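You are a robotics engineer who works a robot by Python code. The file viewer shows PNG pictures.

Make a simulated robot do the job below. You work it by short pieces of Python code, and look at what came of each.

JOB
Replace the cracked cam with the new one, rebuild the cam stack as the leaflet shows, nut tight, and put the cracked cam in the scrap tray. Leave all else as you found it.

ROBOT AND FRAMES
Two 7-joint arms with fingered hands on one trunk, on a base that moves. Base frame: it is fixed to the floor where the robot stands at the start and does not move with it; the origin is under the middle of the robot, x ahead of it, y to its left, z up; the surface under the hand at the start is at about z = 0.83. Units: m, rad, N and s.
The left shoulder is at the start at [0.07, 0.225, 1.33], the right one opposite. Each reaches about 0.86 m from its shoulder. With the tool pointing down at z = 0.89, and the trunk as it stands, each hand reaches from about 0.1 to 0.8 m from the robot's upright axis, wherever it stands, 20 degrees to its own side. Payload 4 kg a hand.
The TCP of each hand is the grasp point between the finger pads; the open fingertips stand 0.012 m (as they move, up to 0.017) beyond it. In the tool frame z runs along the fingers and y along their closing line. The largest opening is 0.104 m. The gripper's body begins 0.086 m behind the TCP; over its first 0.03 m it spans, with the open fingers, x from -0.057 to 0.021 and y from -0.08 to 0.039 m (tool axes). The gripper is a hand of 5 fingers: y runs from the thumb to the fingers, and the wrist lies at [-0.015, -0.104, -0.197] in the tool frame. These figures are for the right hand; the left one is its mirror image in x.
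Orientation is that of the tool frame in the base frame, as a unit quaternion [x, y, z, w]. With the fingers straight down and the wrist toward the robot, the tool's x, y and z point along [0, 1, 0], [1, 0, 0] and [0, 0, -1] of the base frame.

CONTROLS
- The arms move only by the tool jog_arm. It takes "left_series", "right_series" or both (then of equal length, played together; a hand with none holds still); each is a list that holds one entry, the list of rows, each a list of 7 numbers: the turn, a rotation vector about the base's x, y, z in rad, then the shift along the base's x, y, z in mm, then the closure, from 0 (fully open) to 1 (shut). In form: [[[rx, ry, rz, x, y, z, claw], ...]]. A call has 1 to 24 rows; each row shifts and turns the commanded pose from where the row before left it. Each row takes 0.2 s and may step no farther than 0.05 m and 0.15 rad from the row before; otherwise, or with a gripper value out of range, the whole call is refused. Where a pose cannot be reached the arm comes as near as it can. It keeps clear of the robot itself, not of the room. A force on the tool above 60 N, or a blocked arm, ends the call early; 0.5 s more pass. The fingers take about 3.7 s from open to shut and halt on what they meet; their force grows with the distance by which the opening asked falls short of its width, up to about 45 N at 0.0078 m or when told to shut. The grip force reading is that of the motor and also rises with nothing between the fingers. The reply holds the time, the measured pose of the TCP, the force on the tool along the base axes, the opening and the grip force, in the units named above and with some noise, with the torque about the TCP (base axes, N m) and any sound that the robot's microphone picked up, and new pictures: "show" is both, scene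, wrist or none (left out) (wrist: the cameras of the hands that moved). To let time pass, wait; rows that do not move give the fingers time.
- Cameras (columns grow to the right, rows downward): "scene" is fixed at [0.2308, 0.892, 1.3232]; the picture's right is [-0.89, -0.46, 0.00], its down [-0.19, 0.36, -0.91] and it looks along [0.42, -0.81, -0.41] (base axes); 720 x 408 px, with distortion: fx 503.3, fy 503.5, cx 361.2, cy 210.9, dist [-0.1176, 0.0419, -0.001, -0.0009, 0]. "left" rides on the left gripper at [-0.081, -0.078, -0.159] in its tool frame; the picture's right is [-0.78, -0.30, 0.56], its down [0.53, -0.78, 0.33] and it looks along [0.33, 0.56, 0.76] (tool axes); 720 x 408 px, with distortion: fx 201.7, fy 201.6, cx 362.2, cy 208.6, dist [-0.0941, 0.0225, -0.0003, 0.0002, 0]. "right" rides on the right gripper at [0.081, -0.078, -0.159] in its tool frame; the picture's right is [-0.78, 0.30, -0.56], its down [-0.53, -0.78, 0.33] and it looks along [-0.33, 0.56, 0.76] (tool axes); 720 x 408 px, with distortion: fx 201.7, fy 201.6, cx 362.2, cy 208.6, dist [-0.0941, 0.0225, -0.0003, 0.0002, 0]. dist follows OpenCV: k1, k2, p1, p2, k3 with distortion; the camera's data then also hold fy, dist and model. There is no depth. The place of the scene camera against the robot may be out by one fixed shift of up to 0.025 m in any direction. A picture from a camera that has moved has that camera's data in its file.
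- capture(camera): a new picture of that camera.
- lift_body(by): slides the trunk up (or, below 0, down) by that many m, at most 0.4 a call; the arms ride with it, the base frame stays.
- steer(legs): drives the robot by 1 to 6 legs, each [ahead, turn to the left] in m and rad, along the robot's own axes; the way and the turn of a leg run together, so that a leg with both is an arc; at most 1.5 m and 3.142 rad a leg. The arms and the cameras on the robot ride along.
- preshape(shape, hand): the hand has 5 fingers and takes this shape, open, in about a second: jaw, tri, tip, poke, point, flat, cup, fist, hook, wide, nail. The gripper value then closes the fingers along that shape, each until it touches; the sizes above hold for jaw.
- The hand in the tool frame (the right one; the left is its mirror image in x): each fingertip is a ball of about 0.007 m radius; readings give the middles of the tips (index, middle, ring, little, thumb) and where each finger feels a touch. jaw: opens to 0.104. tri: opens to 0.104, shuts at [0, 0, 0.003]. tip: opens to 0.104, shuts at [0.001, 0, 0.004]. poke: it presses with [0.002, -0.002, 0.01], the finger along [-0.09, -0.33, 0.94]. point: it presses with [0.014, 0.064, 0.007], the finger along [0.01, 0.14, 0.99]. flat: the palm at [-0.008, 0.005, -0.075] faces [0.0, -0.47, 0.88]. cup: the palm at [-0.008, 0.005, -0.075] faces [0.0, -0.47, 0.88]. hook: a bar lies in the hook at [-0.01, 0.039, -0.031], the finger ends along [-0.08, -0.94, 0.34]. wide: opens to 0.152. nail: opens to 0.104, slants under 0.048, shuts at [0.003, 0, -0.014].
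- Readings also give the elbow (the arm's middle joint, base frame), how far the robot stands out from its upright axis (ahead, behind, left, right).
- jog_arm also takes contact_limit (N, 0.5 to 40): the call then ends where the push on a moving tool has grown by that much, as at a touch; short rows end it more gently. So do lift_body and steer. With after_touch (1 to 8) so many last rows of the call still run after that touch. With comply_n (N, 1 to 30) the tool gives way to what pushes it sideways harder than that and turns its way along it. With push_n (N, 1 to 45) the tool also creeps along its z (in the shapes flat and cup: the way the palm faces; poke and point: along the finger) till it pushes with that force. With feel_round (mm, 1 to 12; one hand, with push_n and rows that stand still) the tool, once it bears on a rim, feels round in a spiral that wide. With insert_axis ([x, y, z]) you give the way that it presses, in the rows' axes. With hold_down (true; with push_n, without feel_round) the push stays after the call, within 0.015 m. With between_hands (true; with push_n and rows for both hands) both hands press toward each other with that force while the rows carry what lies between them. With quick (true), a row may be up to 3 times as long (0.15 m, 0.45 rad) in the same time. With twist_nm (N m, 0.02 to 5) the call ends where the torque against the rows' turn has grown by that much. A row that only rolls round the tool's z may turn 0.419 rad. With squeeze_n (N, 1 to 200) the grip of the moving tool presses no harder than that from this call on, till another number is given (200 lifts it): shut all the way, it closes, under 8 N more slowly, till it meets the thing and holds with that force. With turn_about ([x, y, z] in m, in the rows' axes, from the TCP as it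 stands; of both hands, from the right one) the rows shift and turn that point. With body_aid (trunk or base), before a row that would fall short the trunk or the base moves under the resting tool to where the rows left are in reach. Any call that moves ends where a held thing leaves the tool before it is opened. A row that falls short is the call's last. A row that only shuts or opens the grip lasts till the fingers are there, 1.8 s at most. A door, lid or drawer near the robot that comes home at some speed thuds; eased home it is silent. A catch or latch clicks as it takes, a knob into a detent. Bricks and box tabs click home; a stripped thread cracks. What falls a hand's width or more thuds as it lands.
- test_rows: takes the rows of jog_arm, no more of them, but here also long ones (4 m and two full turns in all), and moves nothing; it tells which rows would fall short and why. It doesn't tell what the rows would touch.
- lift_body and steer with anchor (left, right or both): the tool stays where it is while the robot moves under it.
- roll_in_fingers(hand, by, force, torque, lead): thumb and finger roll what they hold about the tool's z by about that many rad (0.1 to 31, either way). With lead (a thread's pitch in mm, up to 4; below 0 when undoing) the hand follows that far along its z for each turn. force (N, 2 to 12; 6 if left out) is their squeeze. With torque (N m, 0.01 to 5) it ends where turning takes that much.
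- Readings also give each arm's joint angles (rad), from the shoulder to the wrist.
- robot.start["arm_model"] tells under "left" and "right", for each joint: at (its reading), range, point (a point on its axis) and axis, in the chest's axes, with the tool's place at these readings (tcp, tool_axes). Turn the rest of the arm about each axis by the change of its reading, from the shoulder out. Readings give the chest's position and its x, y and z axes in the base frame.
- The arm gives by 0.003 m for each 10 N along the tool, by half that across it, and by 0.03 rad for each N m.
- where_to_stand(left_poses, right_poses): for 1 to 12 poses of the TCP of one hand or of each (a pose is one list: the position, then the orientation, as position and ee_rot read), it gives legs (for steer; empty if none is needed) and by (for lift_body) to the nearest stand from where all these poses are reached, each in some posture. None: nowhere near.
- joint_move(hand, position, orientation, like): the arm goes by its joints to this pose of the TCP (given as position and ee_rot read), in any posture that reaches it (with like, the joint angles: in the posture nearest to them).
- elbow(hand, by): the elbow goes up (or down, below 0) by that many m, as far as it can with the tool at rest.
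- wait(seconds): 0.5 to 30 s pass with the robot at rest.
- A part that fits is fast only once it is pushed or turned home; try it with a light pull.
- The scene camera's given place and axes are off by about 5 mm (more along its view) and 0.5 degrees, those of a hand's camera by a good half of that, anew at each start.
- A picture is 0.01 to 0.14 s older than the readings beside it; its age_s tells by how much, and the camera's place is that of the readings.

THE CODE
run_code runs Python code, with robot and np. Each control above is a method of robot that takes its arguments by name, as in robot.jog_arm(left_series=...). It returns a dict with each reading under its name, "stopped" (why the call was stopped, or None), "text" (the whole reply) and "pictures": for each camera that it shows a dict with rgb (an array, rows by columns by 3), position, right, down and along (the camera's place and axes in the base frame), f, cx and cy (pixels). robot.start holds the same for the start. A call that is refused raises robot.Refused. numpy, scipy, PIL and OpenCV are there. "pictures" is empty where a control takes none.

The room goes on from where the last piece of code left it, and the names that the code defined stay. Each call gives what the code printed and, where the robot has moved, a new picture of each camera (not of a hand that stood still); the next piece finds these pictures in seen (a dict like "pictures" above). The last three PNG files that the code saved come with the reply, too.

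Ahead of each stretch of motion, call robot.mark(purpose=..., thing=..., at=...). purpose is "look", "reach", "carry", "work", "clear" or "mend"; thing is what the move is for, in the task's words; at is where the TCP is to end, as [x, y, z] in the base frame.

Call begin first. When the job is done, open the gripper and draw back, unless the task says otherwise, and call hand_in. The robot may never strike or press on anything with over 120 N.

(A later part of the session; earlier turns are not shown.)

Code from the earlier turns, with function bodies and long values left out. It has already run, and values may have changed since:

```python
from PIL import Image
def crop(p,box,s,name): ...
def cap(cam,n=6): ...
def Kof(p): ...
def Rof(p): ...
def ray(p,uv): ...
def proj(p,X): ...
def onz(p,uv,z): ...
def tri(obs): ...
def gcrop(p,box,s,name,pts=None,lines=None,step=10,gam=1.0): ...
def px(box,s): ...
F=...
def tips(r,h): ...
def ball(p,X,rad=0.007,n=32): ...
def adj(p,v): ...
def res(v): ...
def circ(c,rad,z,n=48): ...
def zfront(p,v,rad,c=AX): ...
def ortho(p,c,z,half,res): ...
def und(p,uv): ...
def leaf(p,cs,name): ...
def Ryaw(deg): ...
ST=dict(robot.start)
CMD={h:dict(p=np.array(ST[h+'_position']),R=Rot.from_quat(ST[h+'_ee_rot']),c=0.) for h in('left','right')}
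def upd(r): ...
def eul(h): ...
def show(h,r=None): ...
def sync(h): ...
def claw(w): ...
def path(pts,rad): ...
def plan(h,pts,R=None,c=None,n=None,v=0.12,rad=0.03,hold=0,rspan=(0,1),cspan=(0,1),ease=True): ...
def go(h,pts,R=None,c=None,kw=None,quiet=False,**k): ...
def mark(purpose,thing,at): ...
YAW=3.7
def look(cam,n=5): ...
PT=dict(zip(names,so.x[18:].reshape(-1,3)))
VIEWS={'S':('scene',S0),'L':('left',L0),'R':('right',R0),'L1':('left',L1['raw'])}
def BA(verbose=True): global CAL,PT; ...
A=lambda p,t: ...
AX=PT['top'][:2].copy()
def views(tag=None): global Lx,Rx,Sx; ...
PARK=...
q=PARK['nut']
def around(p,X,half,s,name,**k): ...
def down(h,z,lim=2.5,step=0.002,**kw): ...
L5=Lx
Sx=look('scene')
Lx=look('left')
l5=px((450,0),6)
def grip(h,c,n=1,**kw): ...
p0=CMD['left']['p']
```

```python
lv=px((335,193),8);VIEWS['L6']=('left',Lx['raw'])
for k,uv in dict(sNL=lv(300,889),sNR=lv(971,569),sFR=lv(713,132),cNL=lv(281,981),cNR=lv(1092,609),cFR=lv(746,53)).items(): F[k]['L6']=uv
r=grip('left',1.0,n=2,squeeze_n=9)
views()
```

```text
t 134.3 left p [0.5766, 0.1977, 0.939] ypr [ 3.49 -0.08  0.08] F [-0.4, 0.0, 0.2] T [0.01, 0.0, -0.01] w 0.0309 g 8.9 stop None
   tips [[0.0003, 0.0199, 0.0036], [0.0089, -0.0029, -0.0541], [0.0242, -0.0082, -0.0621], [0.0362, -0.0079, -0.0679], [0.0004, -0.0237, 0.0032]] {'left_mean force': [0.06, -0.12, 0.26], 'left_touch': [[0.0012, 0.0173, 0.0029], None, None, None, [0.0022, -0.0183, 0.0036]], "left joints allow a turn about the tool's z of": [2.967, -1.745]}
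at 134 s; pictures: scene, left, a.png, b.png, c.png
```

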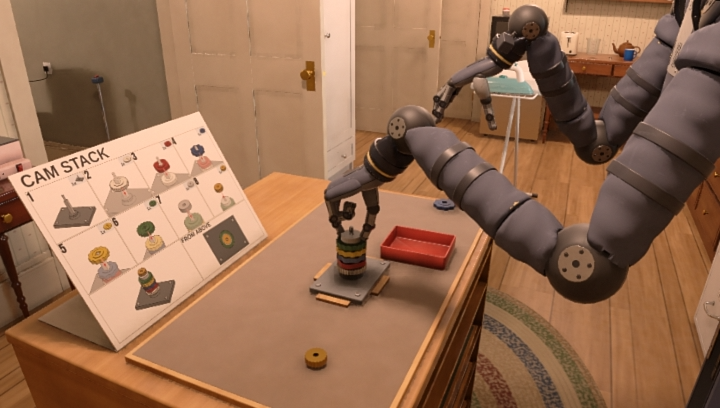

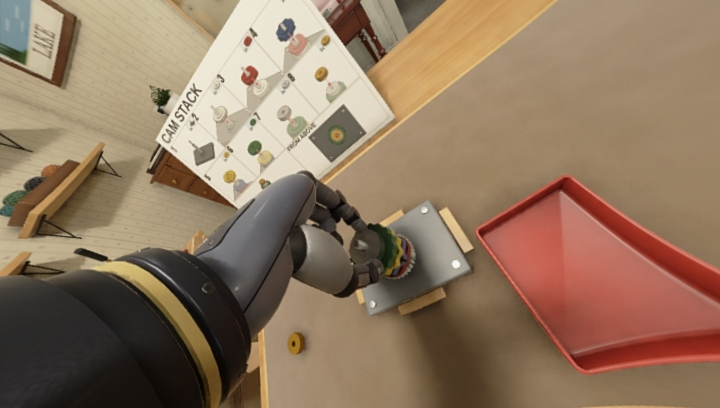

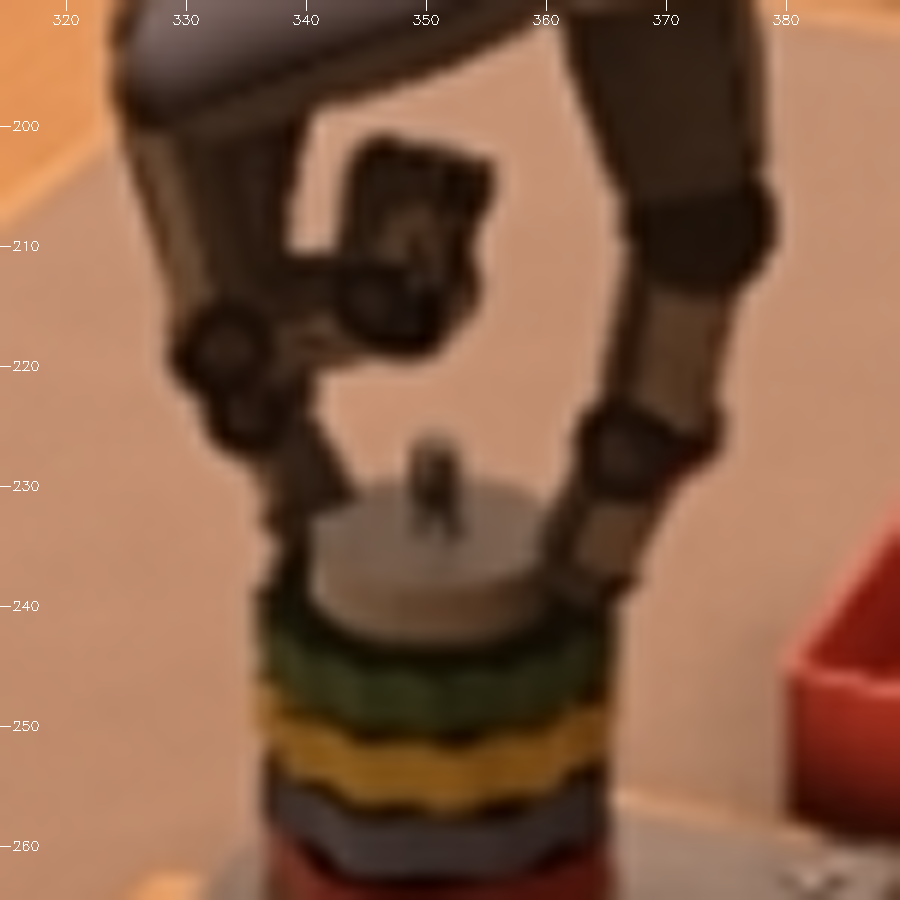

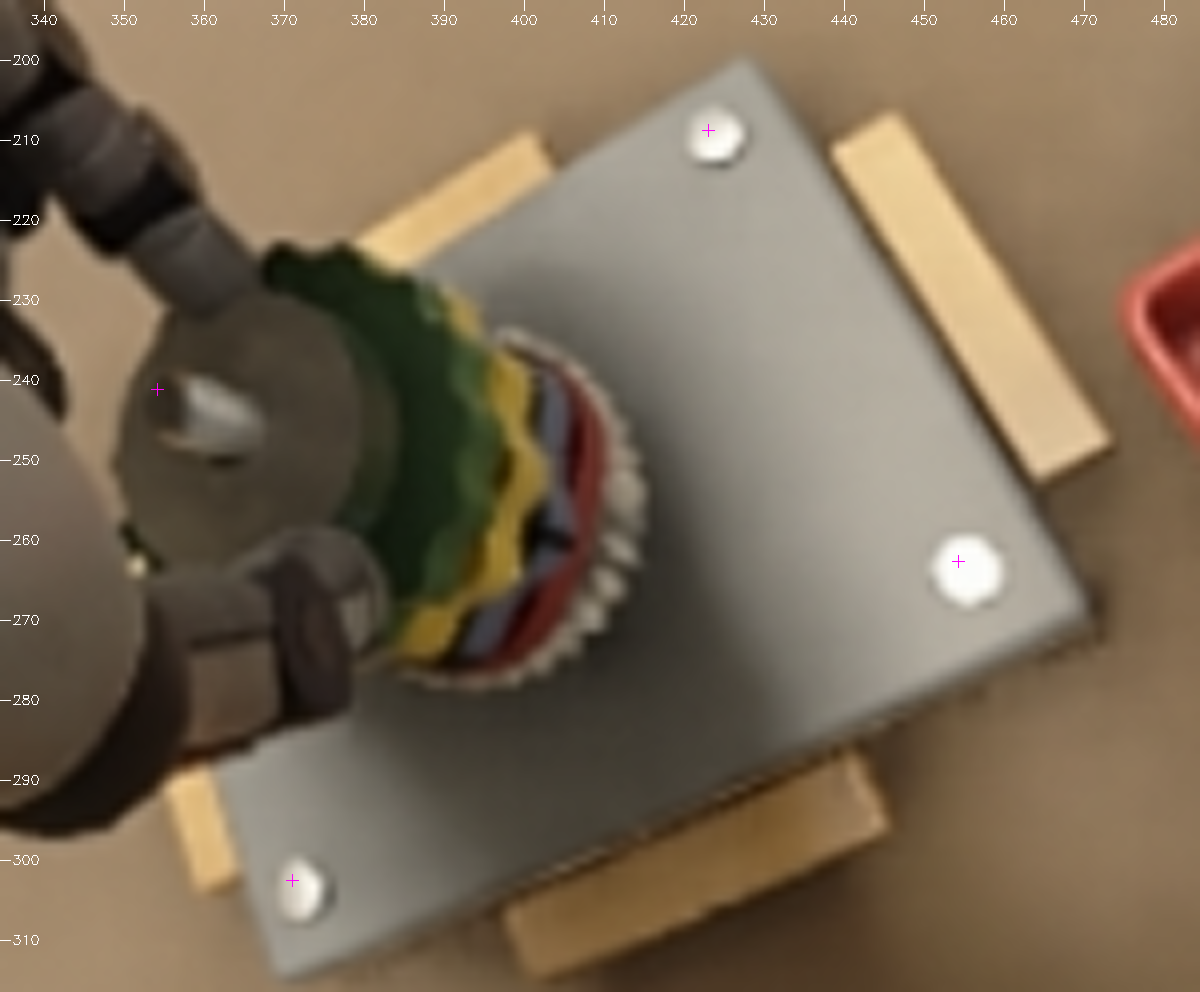

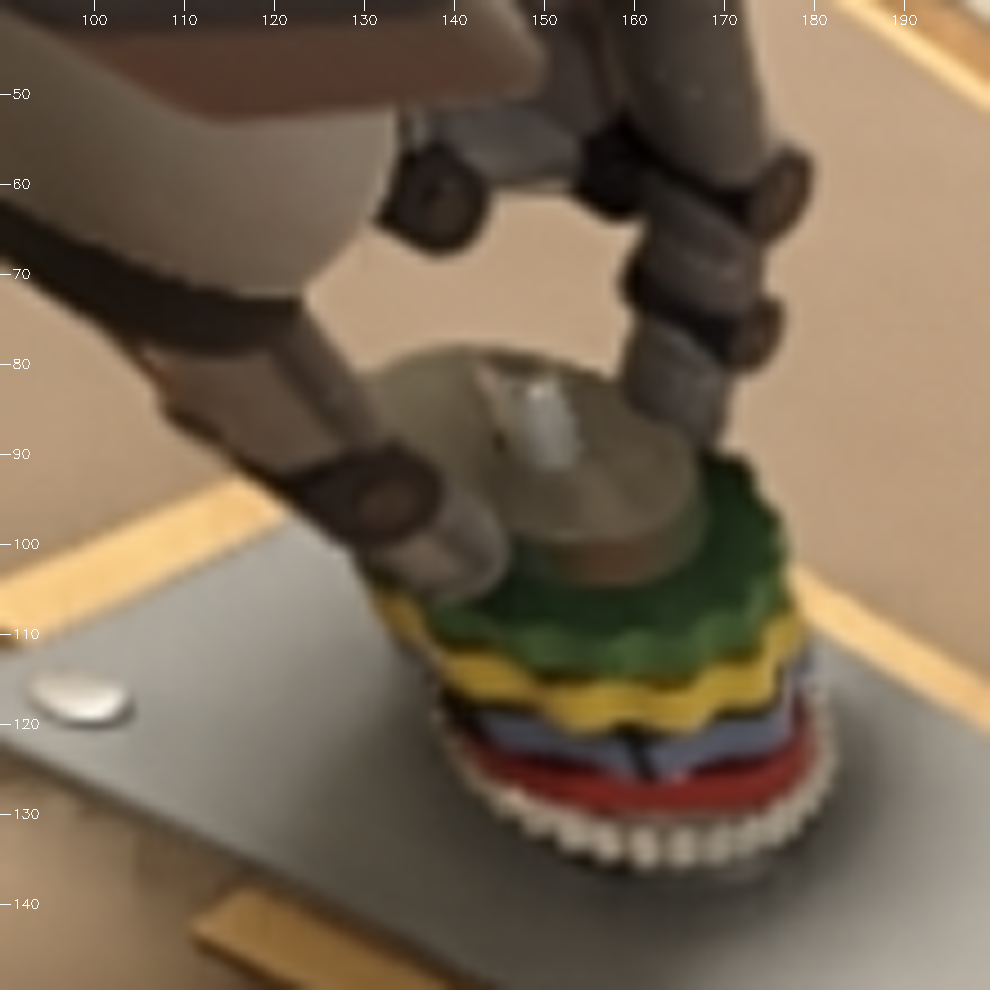

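```python
GR={'spacer':dict(p=np.array(ST['left_position']),cmd=CMD['left']['p'].copy(),L=Lx,S=Sx,R=Rx)}
p0=CMD['left']['p'].copy();q=PARK['spacer']
mark('carry','spacer',[*q,0.857])
r=go('left',[[p0[0],p0[1],0.972]],n=8,ease=False,kw=dict(contact_limit=6))
views()
```

```text
t 136.5 left p [0.5787, 0.1972, 0.9701] ypr [ 3.49 -0.08  0.08] F [-0.1, 0.0, 0.3] T [-0.01, -0.01, 0.03] w 0.0133 g 0.0 stop stopped in row 8 (left hand): the held thing left the tool; the commanded pose is now the measured one
   tips [[-0.001, 0.0133, 0.0037], [0.0091, -0.0042, -0.0486], [0.0253, -0.0088, -0.0568], [0.0362, -0.0076, -0.0619], [0.0, -0.0143, 0.0032]] {"left joints allow a turn about the tool's z of": [3.491, -1.571], 'stopped in row 8 (left hand)': 'the held thing left the tool; the commanded pose is now the measured one'}
at 137 s; pictures: scene, left, a.png, b.png, c.png
```

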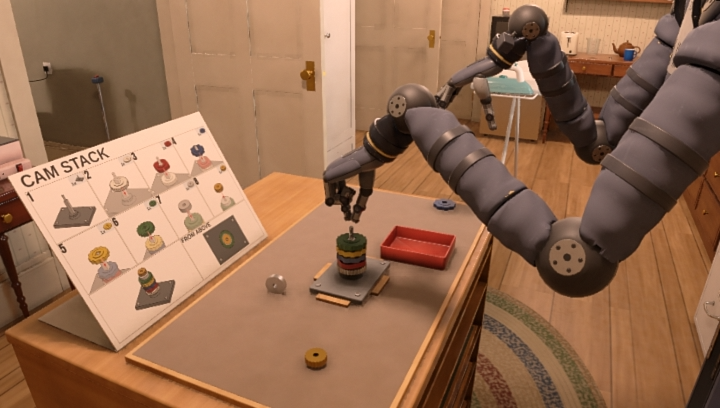

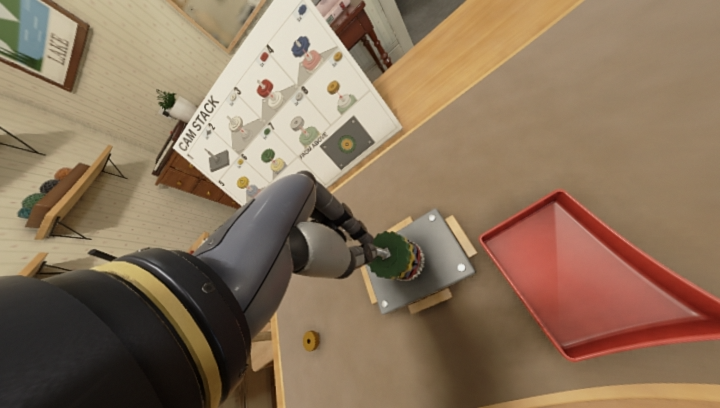

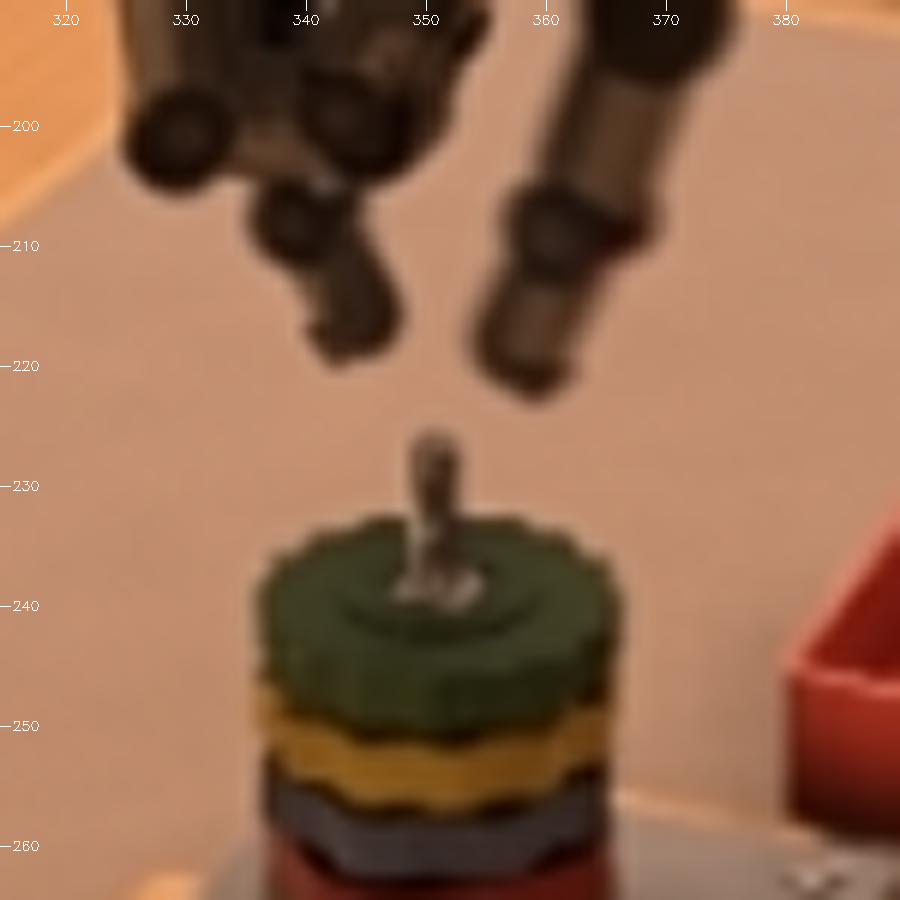

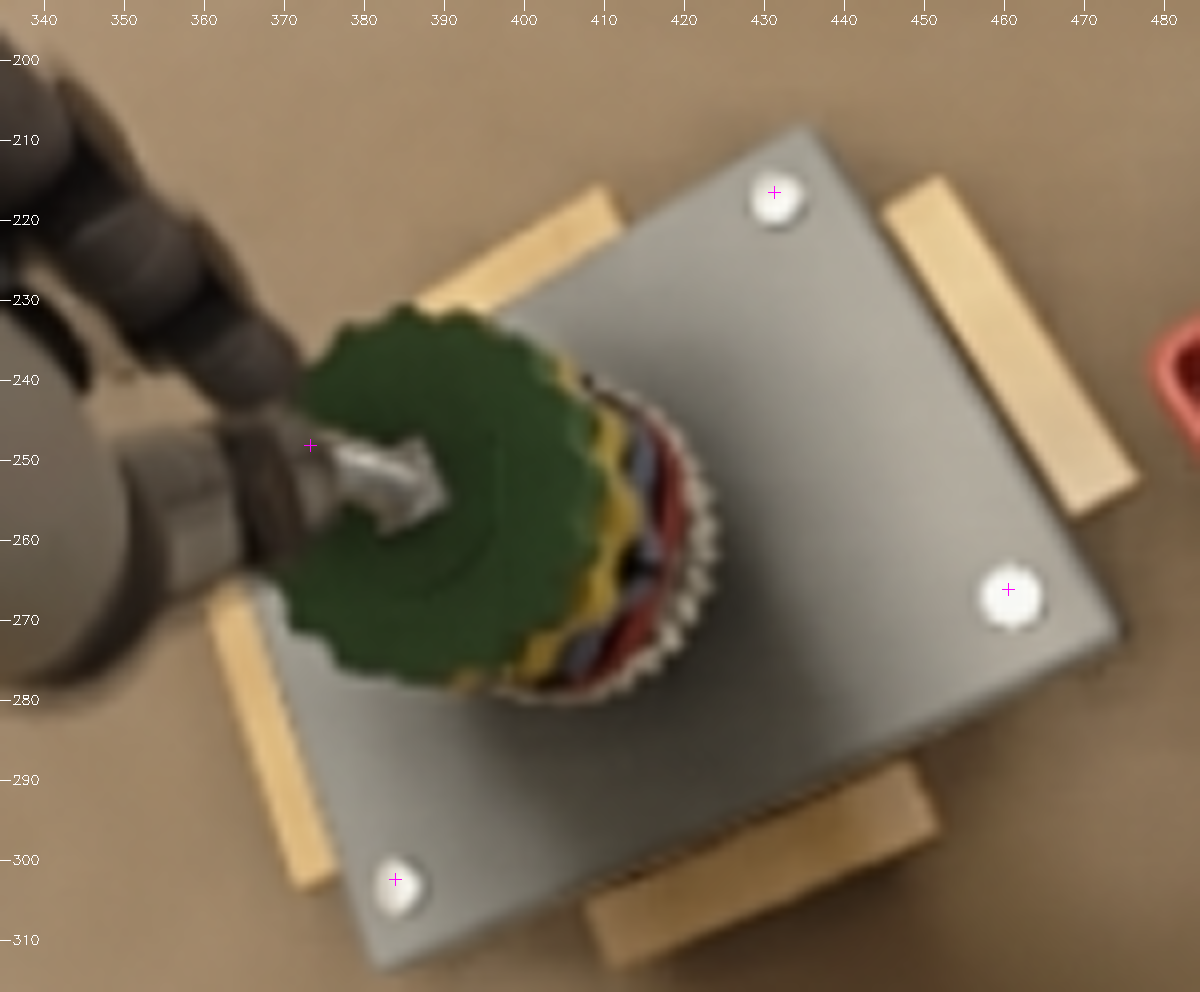

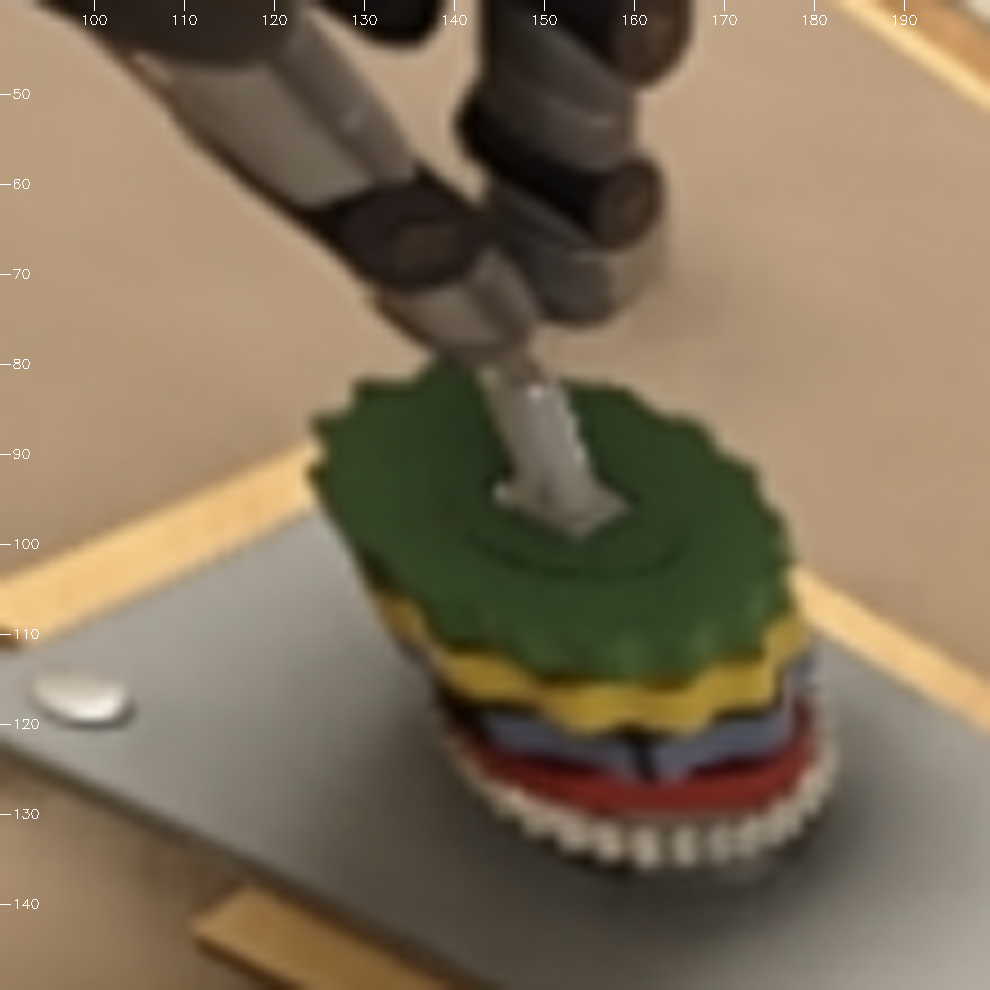

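```python
L7=Lx;R7=Rx;S7=Sx
print(r['text'][-400:])
Sx=look('scene',3);Rx=look('right',3)
Image.fromarray(Sx['rgb']).save('a.png');Image.fromarray(Rx['rgb']).save('b.png')
Image.fromarray(np.hstack([gcrop(p,(250,260,300,310),10,None) for p in (S7,seen['scene'],Sx)])).save('c.png')
```

```text
n about the tool's z of: [3.491, -1.571]
trunk travel left (down, up): [-0.823, 0.117]
robot x, y, heading: [0.0022, -0.0066, 0.0]
stands out: [0.62, 0.27, 0.389, 0.316]
chest position: [-0.0001, -0.0008, 1.3281]
chest axes: [[1.0, 0.0002, -0.0001], [-0.0002, 1.0, 0.0001], [0.0001, -0.0001, 1.0]]
stopped in row 8 (left hand): the held thing left the tool; the commanded pose is now the measured one
at 137 s; pictures: a.png, b.png, c.png
```

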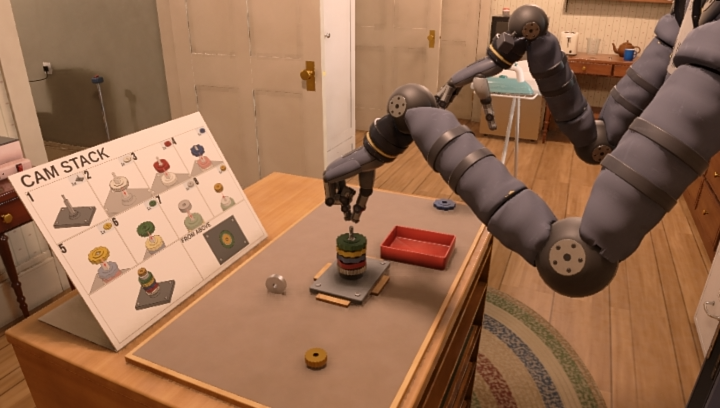

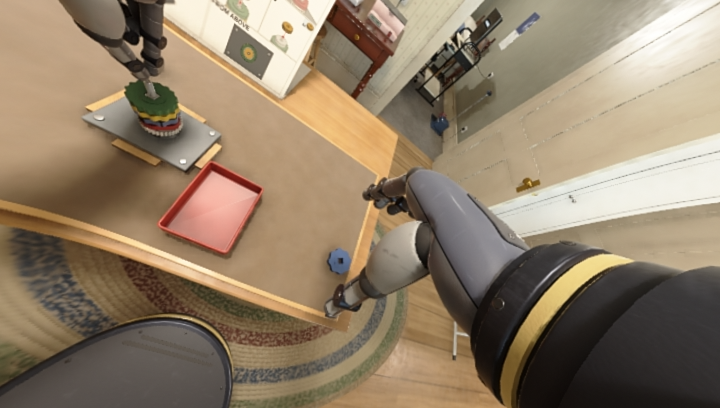

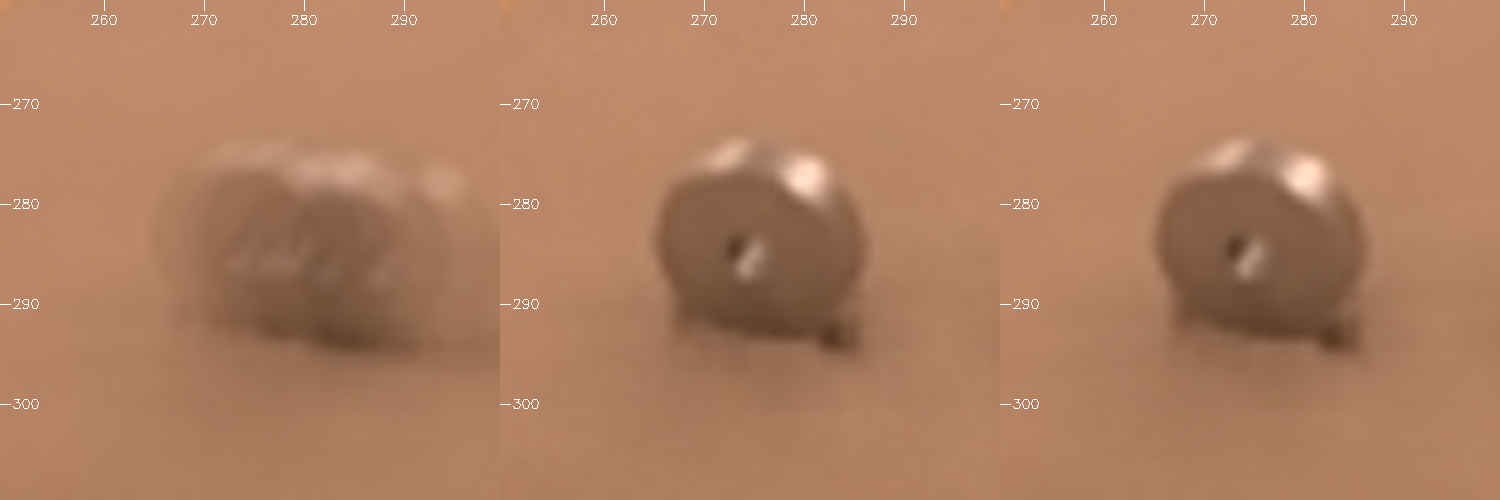

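```python
ZM=0.8452
S8=look('scene')
a=onz(S8,(274.4,285.2),ZM+.018);b=onz(S8,(287.8,287.3),ZM+.018);print(a,b,np.degrees(np.arctan2(*(a-b)[[1,0]])))
def vring(c,yaw,rad,off):
    d=np.array([np.cos(yaw),np.sin(yaw),0]);n=np.array([-d[1],d[0],0]);t=np.linspace(0,2*np.pi,49)
    return c+off*n+rad*(np.outer(np.cos(t),d)+np.outer(np.sin(t),[0,0,1]))
ims=[gcrop(S8,(258,268,294,300),14,None,lines=[vring(a,np.radians(y),.018,0),vring(a,np.radians(y),.018,-.011)]) for y in(-5,8,20)]
Image.fromarray(np.hstack(ims)).save('a.png')
Image.fromarray(np.hstack([(255*(ortho(p,AX,.928,.035,.0001)/255.)**.6).astype(np.uint8) for p in (L7,R7)])).save('b.png')
gcrop(R7,(125,55,185,115),16,'c.png',lines=[vring(a,np.radians(8),.018,0),vring(a,np.radians(8),.018,-.011)])
```

```text
[0.67343058 0.30469943 0.8632    ] [0.64908835 0.29947321 0.8632    ] 12.117312464913498
at 137 s; pictures: a.png, b.png, c.png
```

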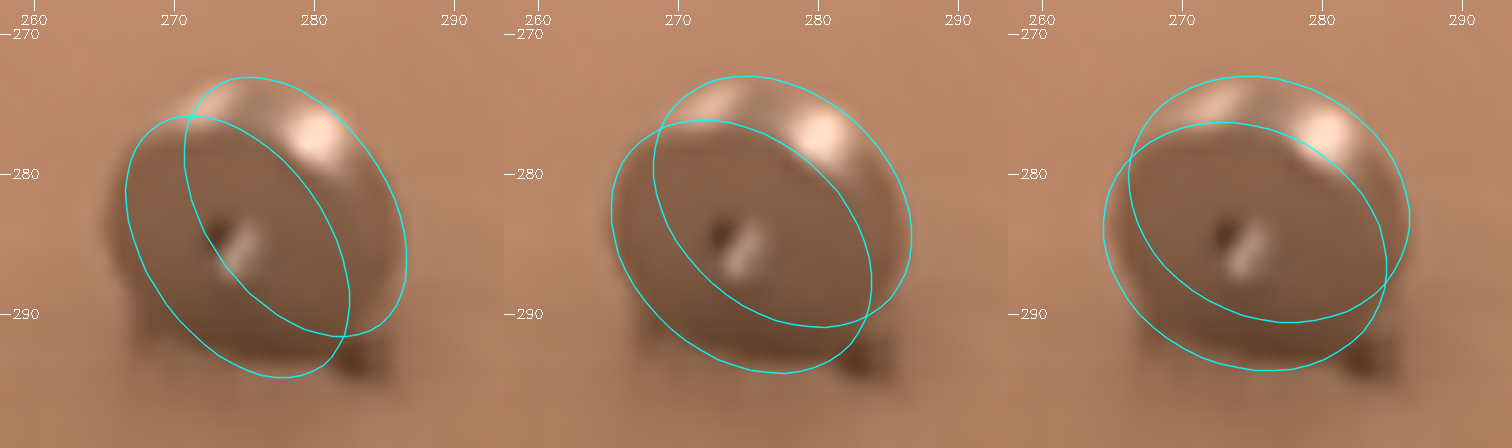

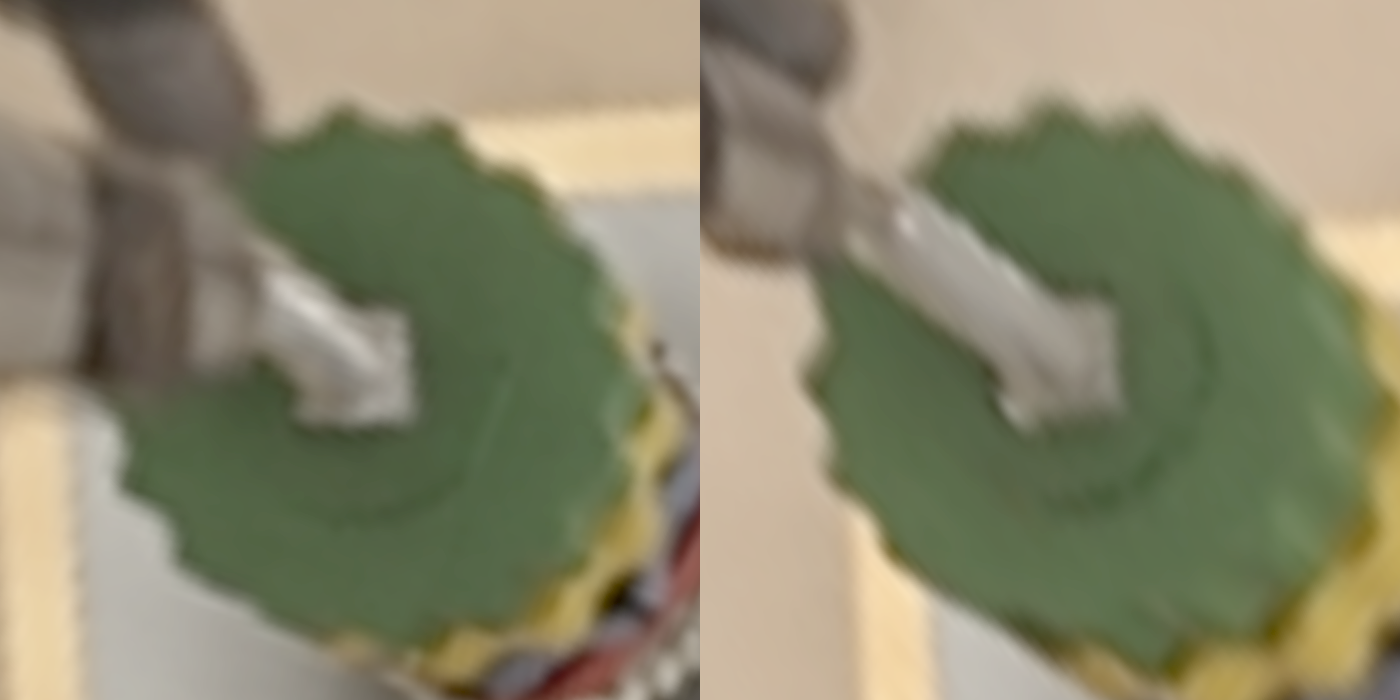

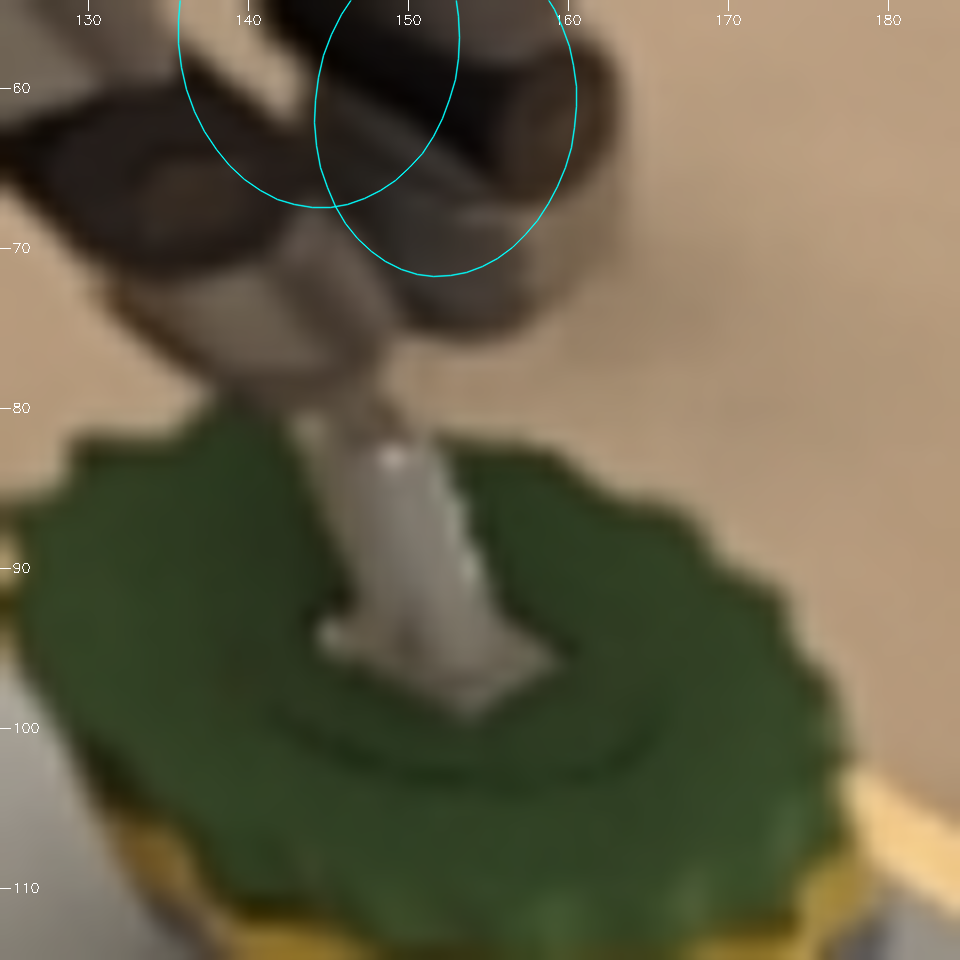

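```python
SP=np.array([0.6745,0.297]);hy=np.radians(12);nn=np.array([-np.sin(hy),np.cos(hy)])
q=SP-0.027*nn
CMD['left']['c']=claw(0.013)
mark('mend','spacer',[*q,0.880])
r=go('left',[[0.60,0.215,0.99],[*q,0.96],[*q,0.880]],Ryaw(12),claw(0.002),rad=[0.02,0.05],n=12)
Sx=look('scene');Lx=look('left');Rx=look('right')
X=[*SP,ZM+.018]
fa=around(Sx,X,35,12,'a.png');fb=around(Lx,X,45,10,'b.png');fc=around(Rx,X,35,12,'c.png')
```

```text
t 140.1 left p [0.6809, 0.2702, 0.8801] ypr [12.18  0.25  0.05] F [0.7, -0.3, 1.1] T [-0.01, -0.01, 0.03] w 0.0 g 6.6 stop None
   tips [[-0.0005, 0.0043, 0.0042], [0.0091, -0.0042, -0.0486], [0.026, -0.0068, -0.0563], [0.0368, -0.0078, -0.0619], [-0.0002, -0.0057, 0.0019]] {"left joints allow a turn about the tool's z of": [1.222, -1.222]}
at 140 s; pictures: scene, left, a.png, b.png, c.png
```

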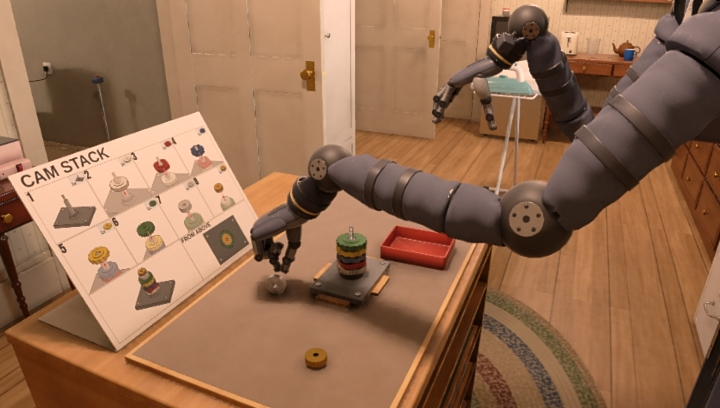

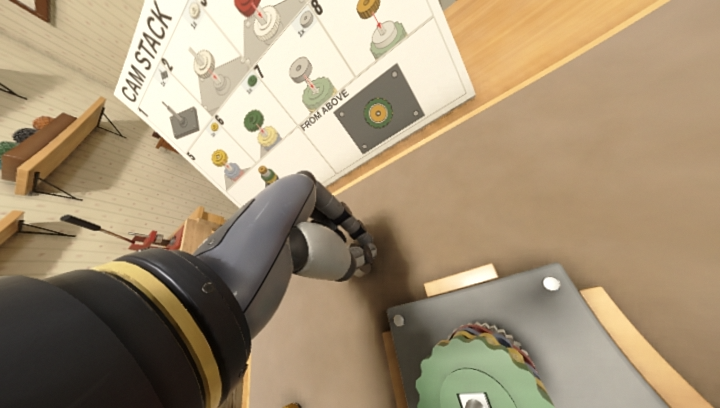

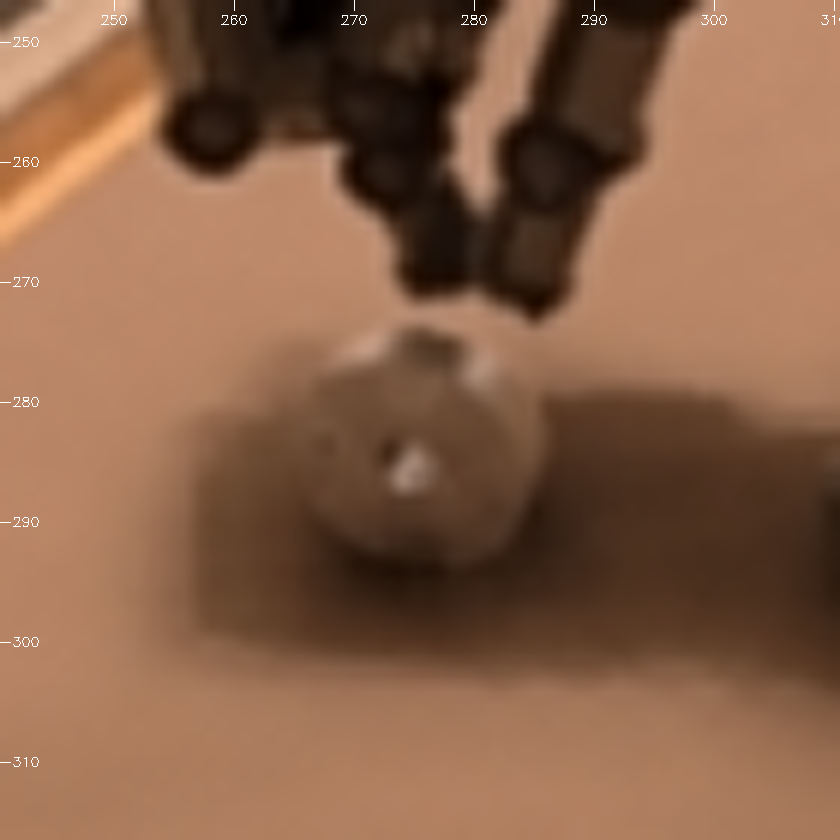

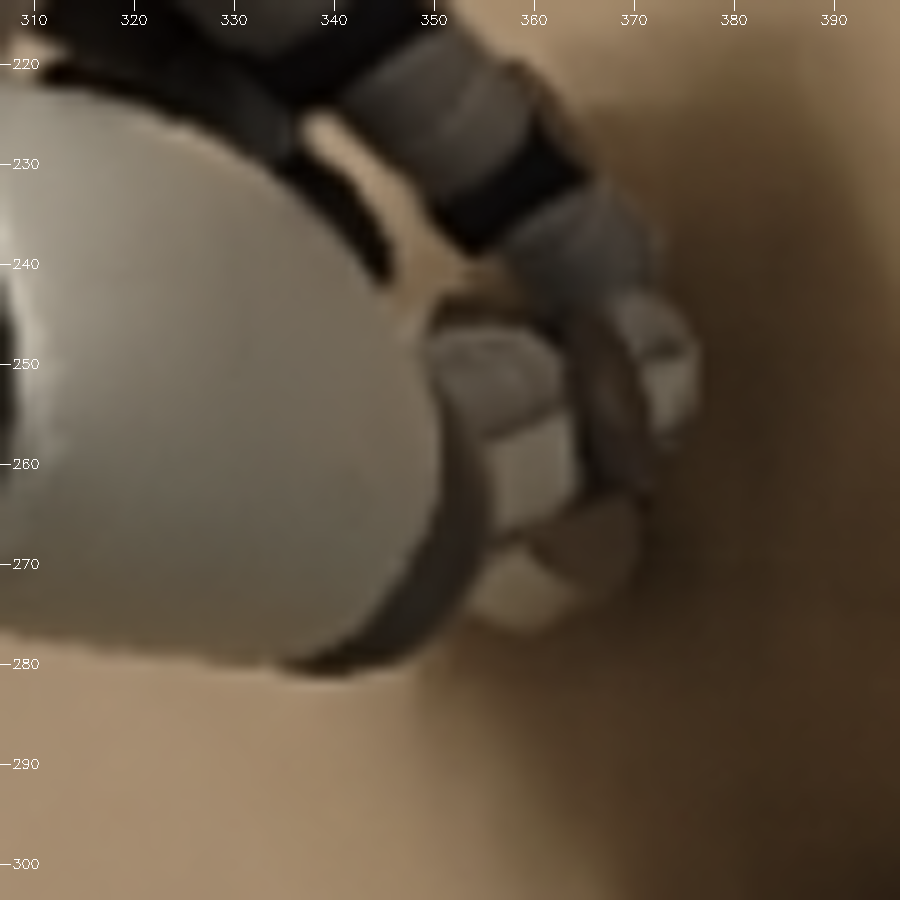

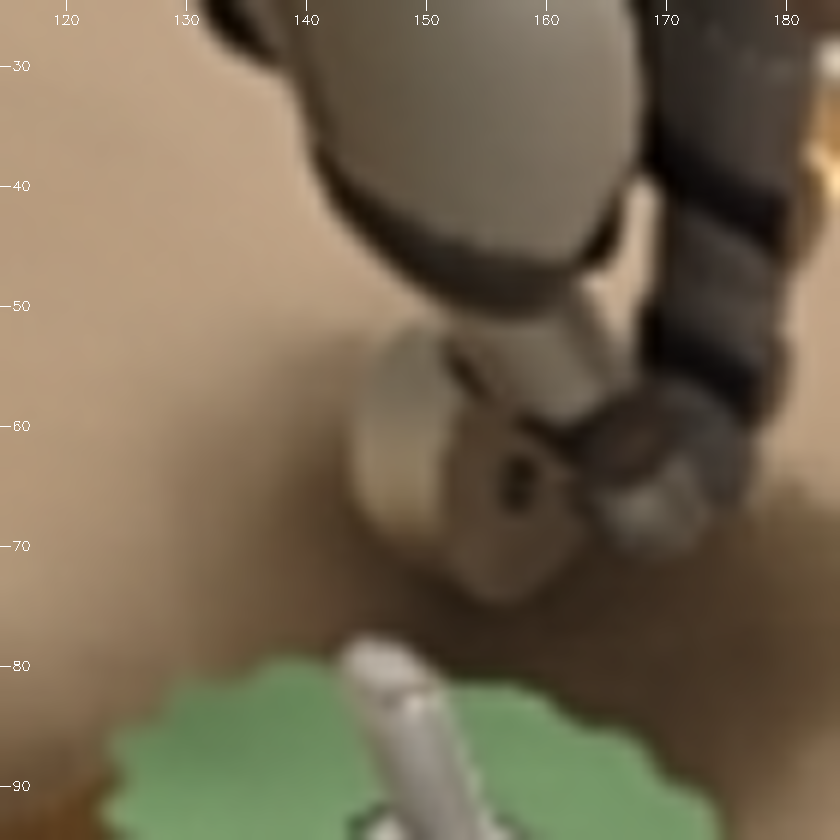

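```python
L8=Lx;R8=Rx;S8=Sx
print(onz(Rx,(157.6,64.8),ZM+.018),onz(Sx,(274.3,285.2),ZM+.018))
gcrop(L8,(400,305,570,408),8,'a.png')
Image.fromarray(np.hstack([ortho(p,AX,.9275,.035,.0001) for p in (L8,R8)])).save('b.png')
gcrop(S8,(330,218,372,262),22,'c.png')
```

```text
[0.6755768 0.2863752 0.8632   ] [0.67358411 0.30477987 0.8632    ]
at 140 s; pictures: a.png, b.png, c.png
```

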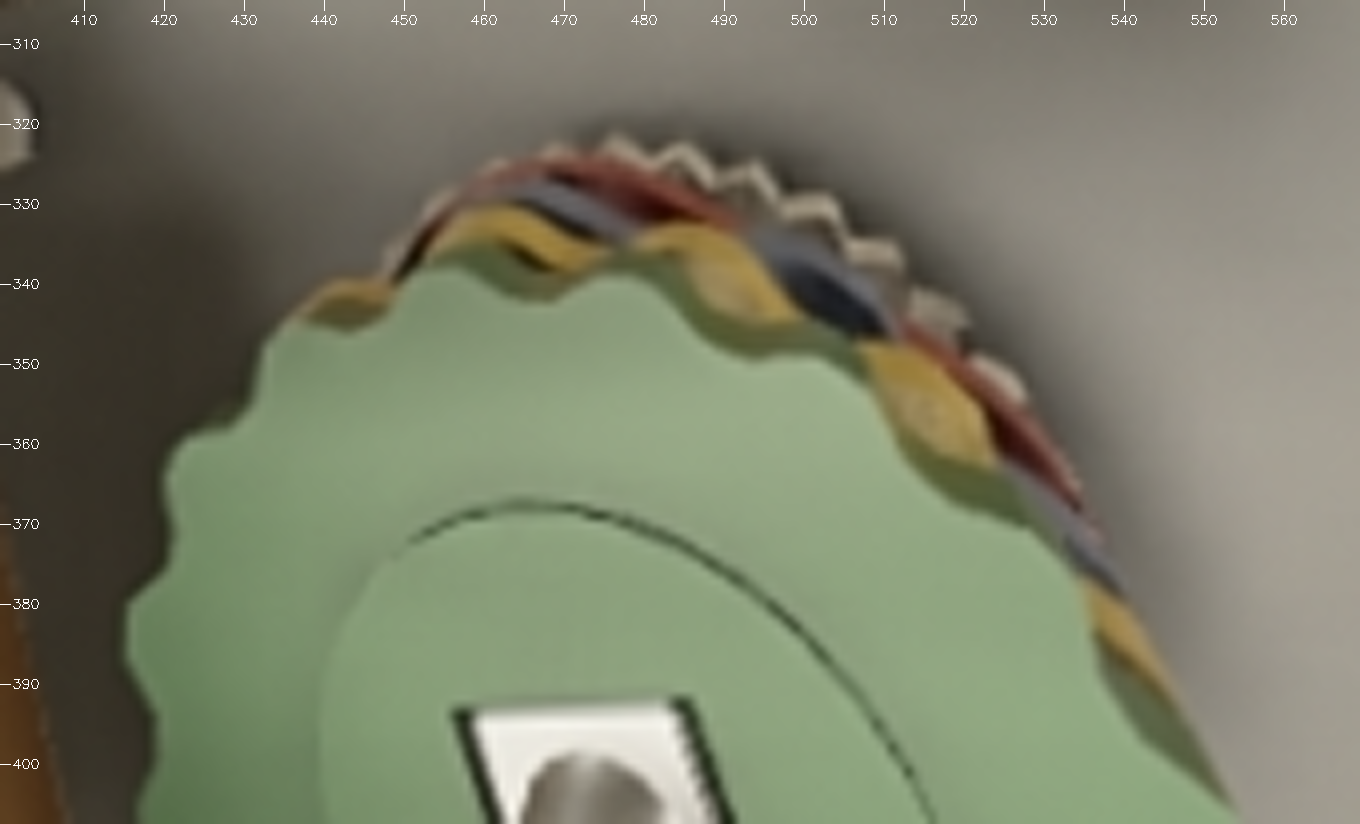

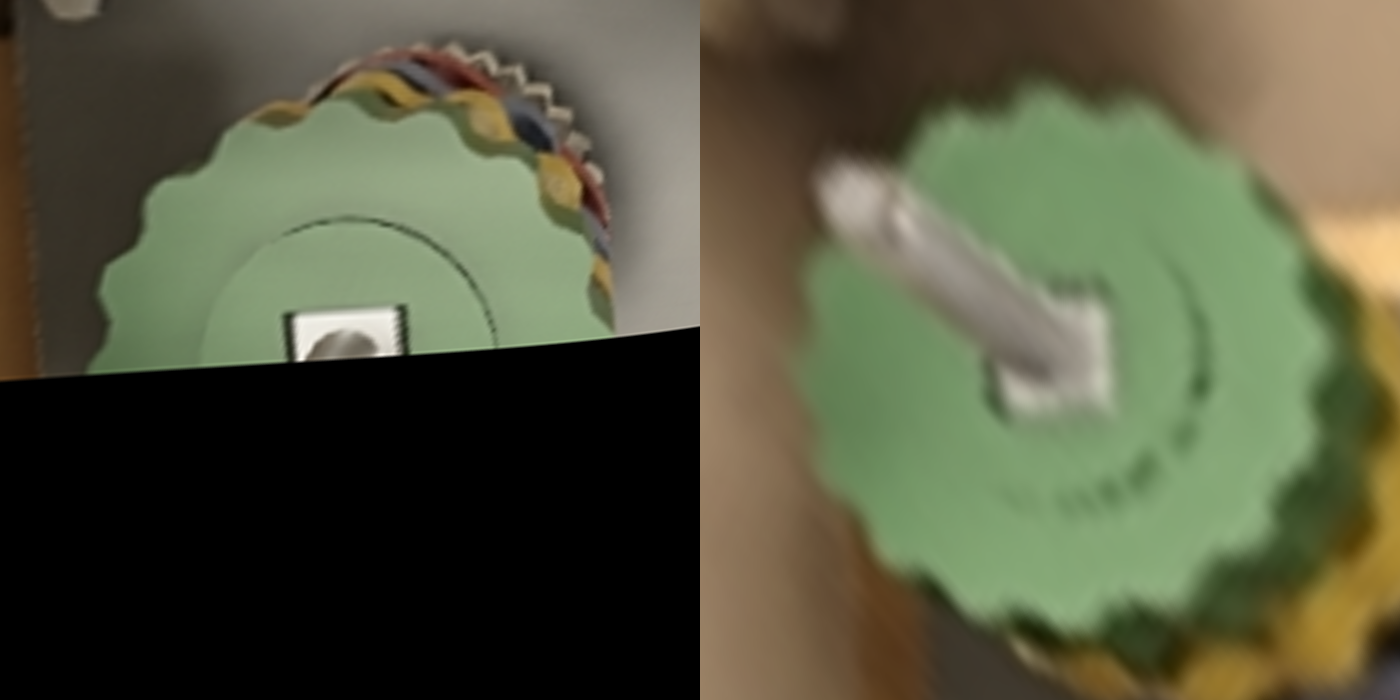

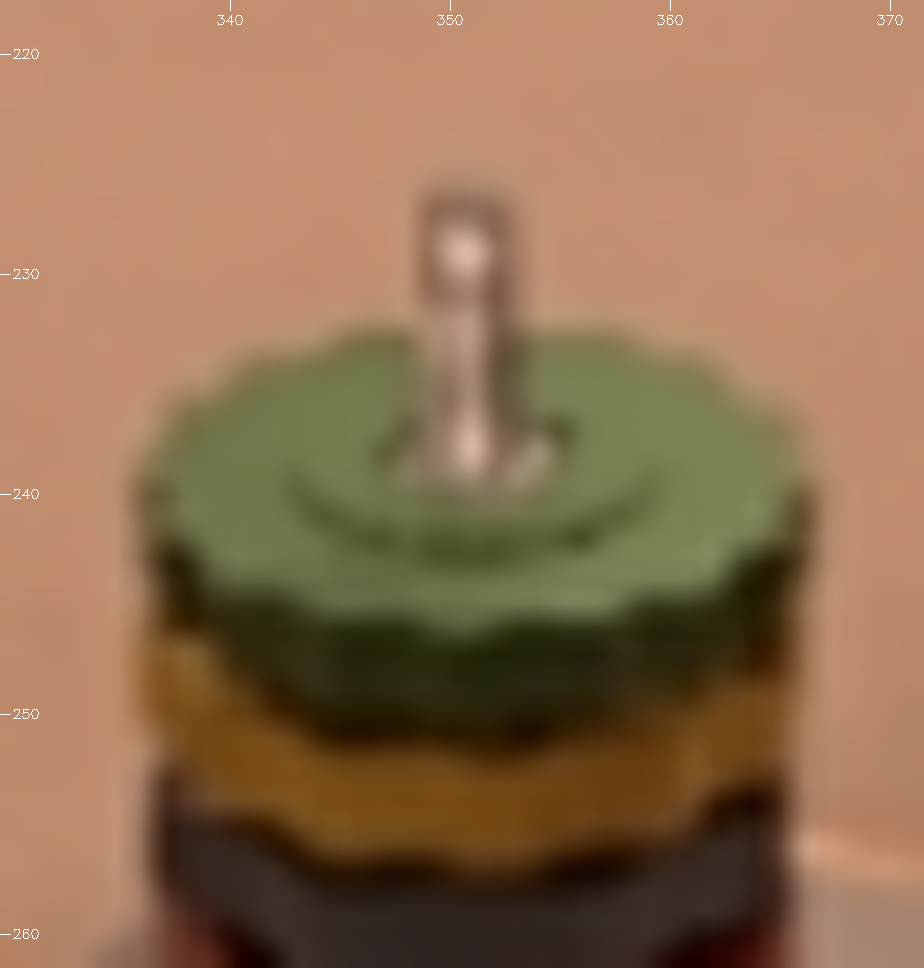

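```python
p0=CMD['left']['p'].copy();e=p0+np.r_[0.032*nn,0]+[-.001,0,0]
mark('mend','spacer',e)
r=go('left',[e],n=9,ease=False,hold=2)
Sx=look('scene');Rx=look('right')
X=[*SP,ZM+.018]
fa=around(Sx,X,35,12,'a.png');fc=around(Rx,X,35,12,'c.png')
```

```text
t 142.6 left p [0.6715, 0.3022, 0.8801] ypr [12.18  0.25  0.05] F [0.0, -0.3, -1.0] T [-0.01, 0.01, -0.02] w 0.0 g 2.9 stop None
   tips [[-0.0021, 0.0049, 0.0044], [0.0092, -0.0039, -0.0539], [0.0251, -0.0063, -0.0606], [0.0364, -0.0066, -0.0677], [-0.0007, -0.0055, 0.0028]] {'left_mean force': [-0.06, 0.14, 0.51], "left joints allow a turn about the tool's z of": [1.222, -1.222]}
at 143 s; pictures: scene, left, a.png, c.png
```

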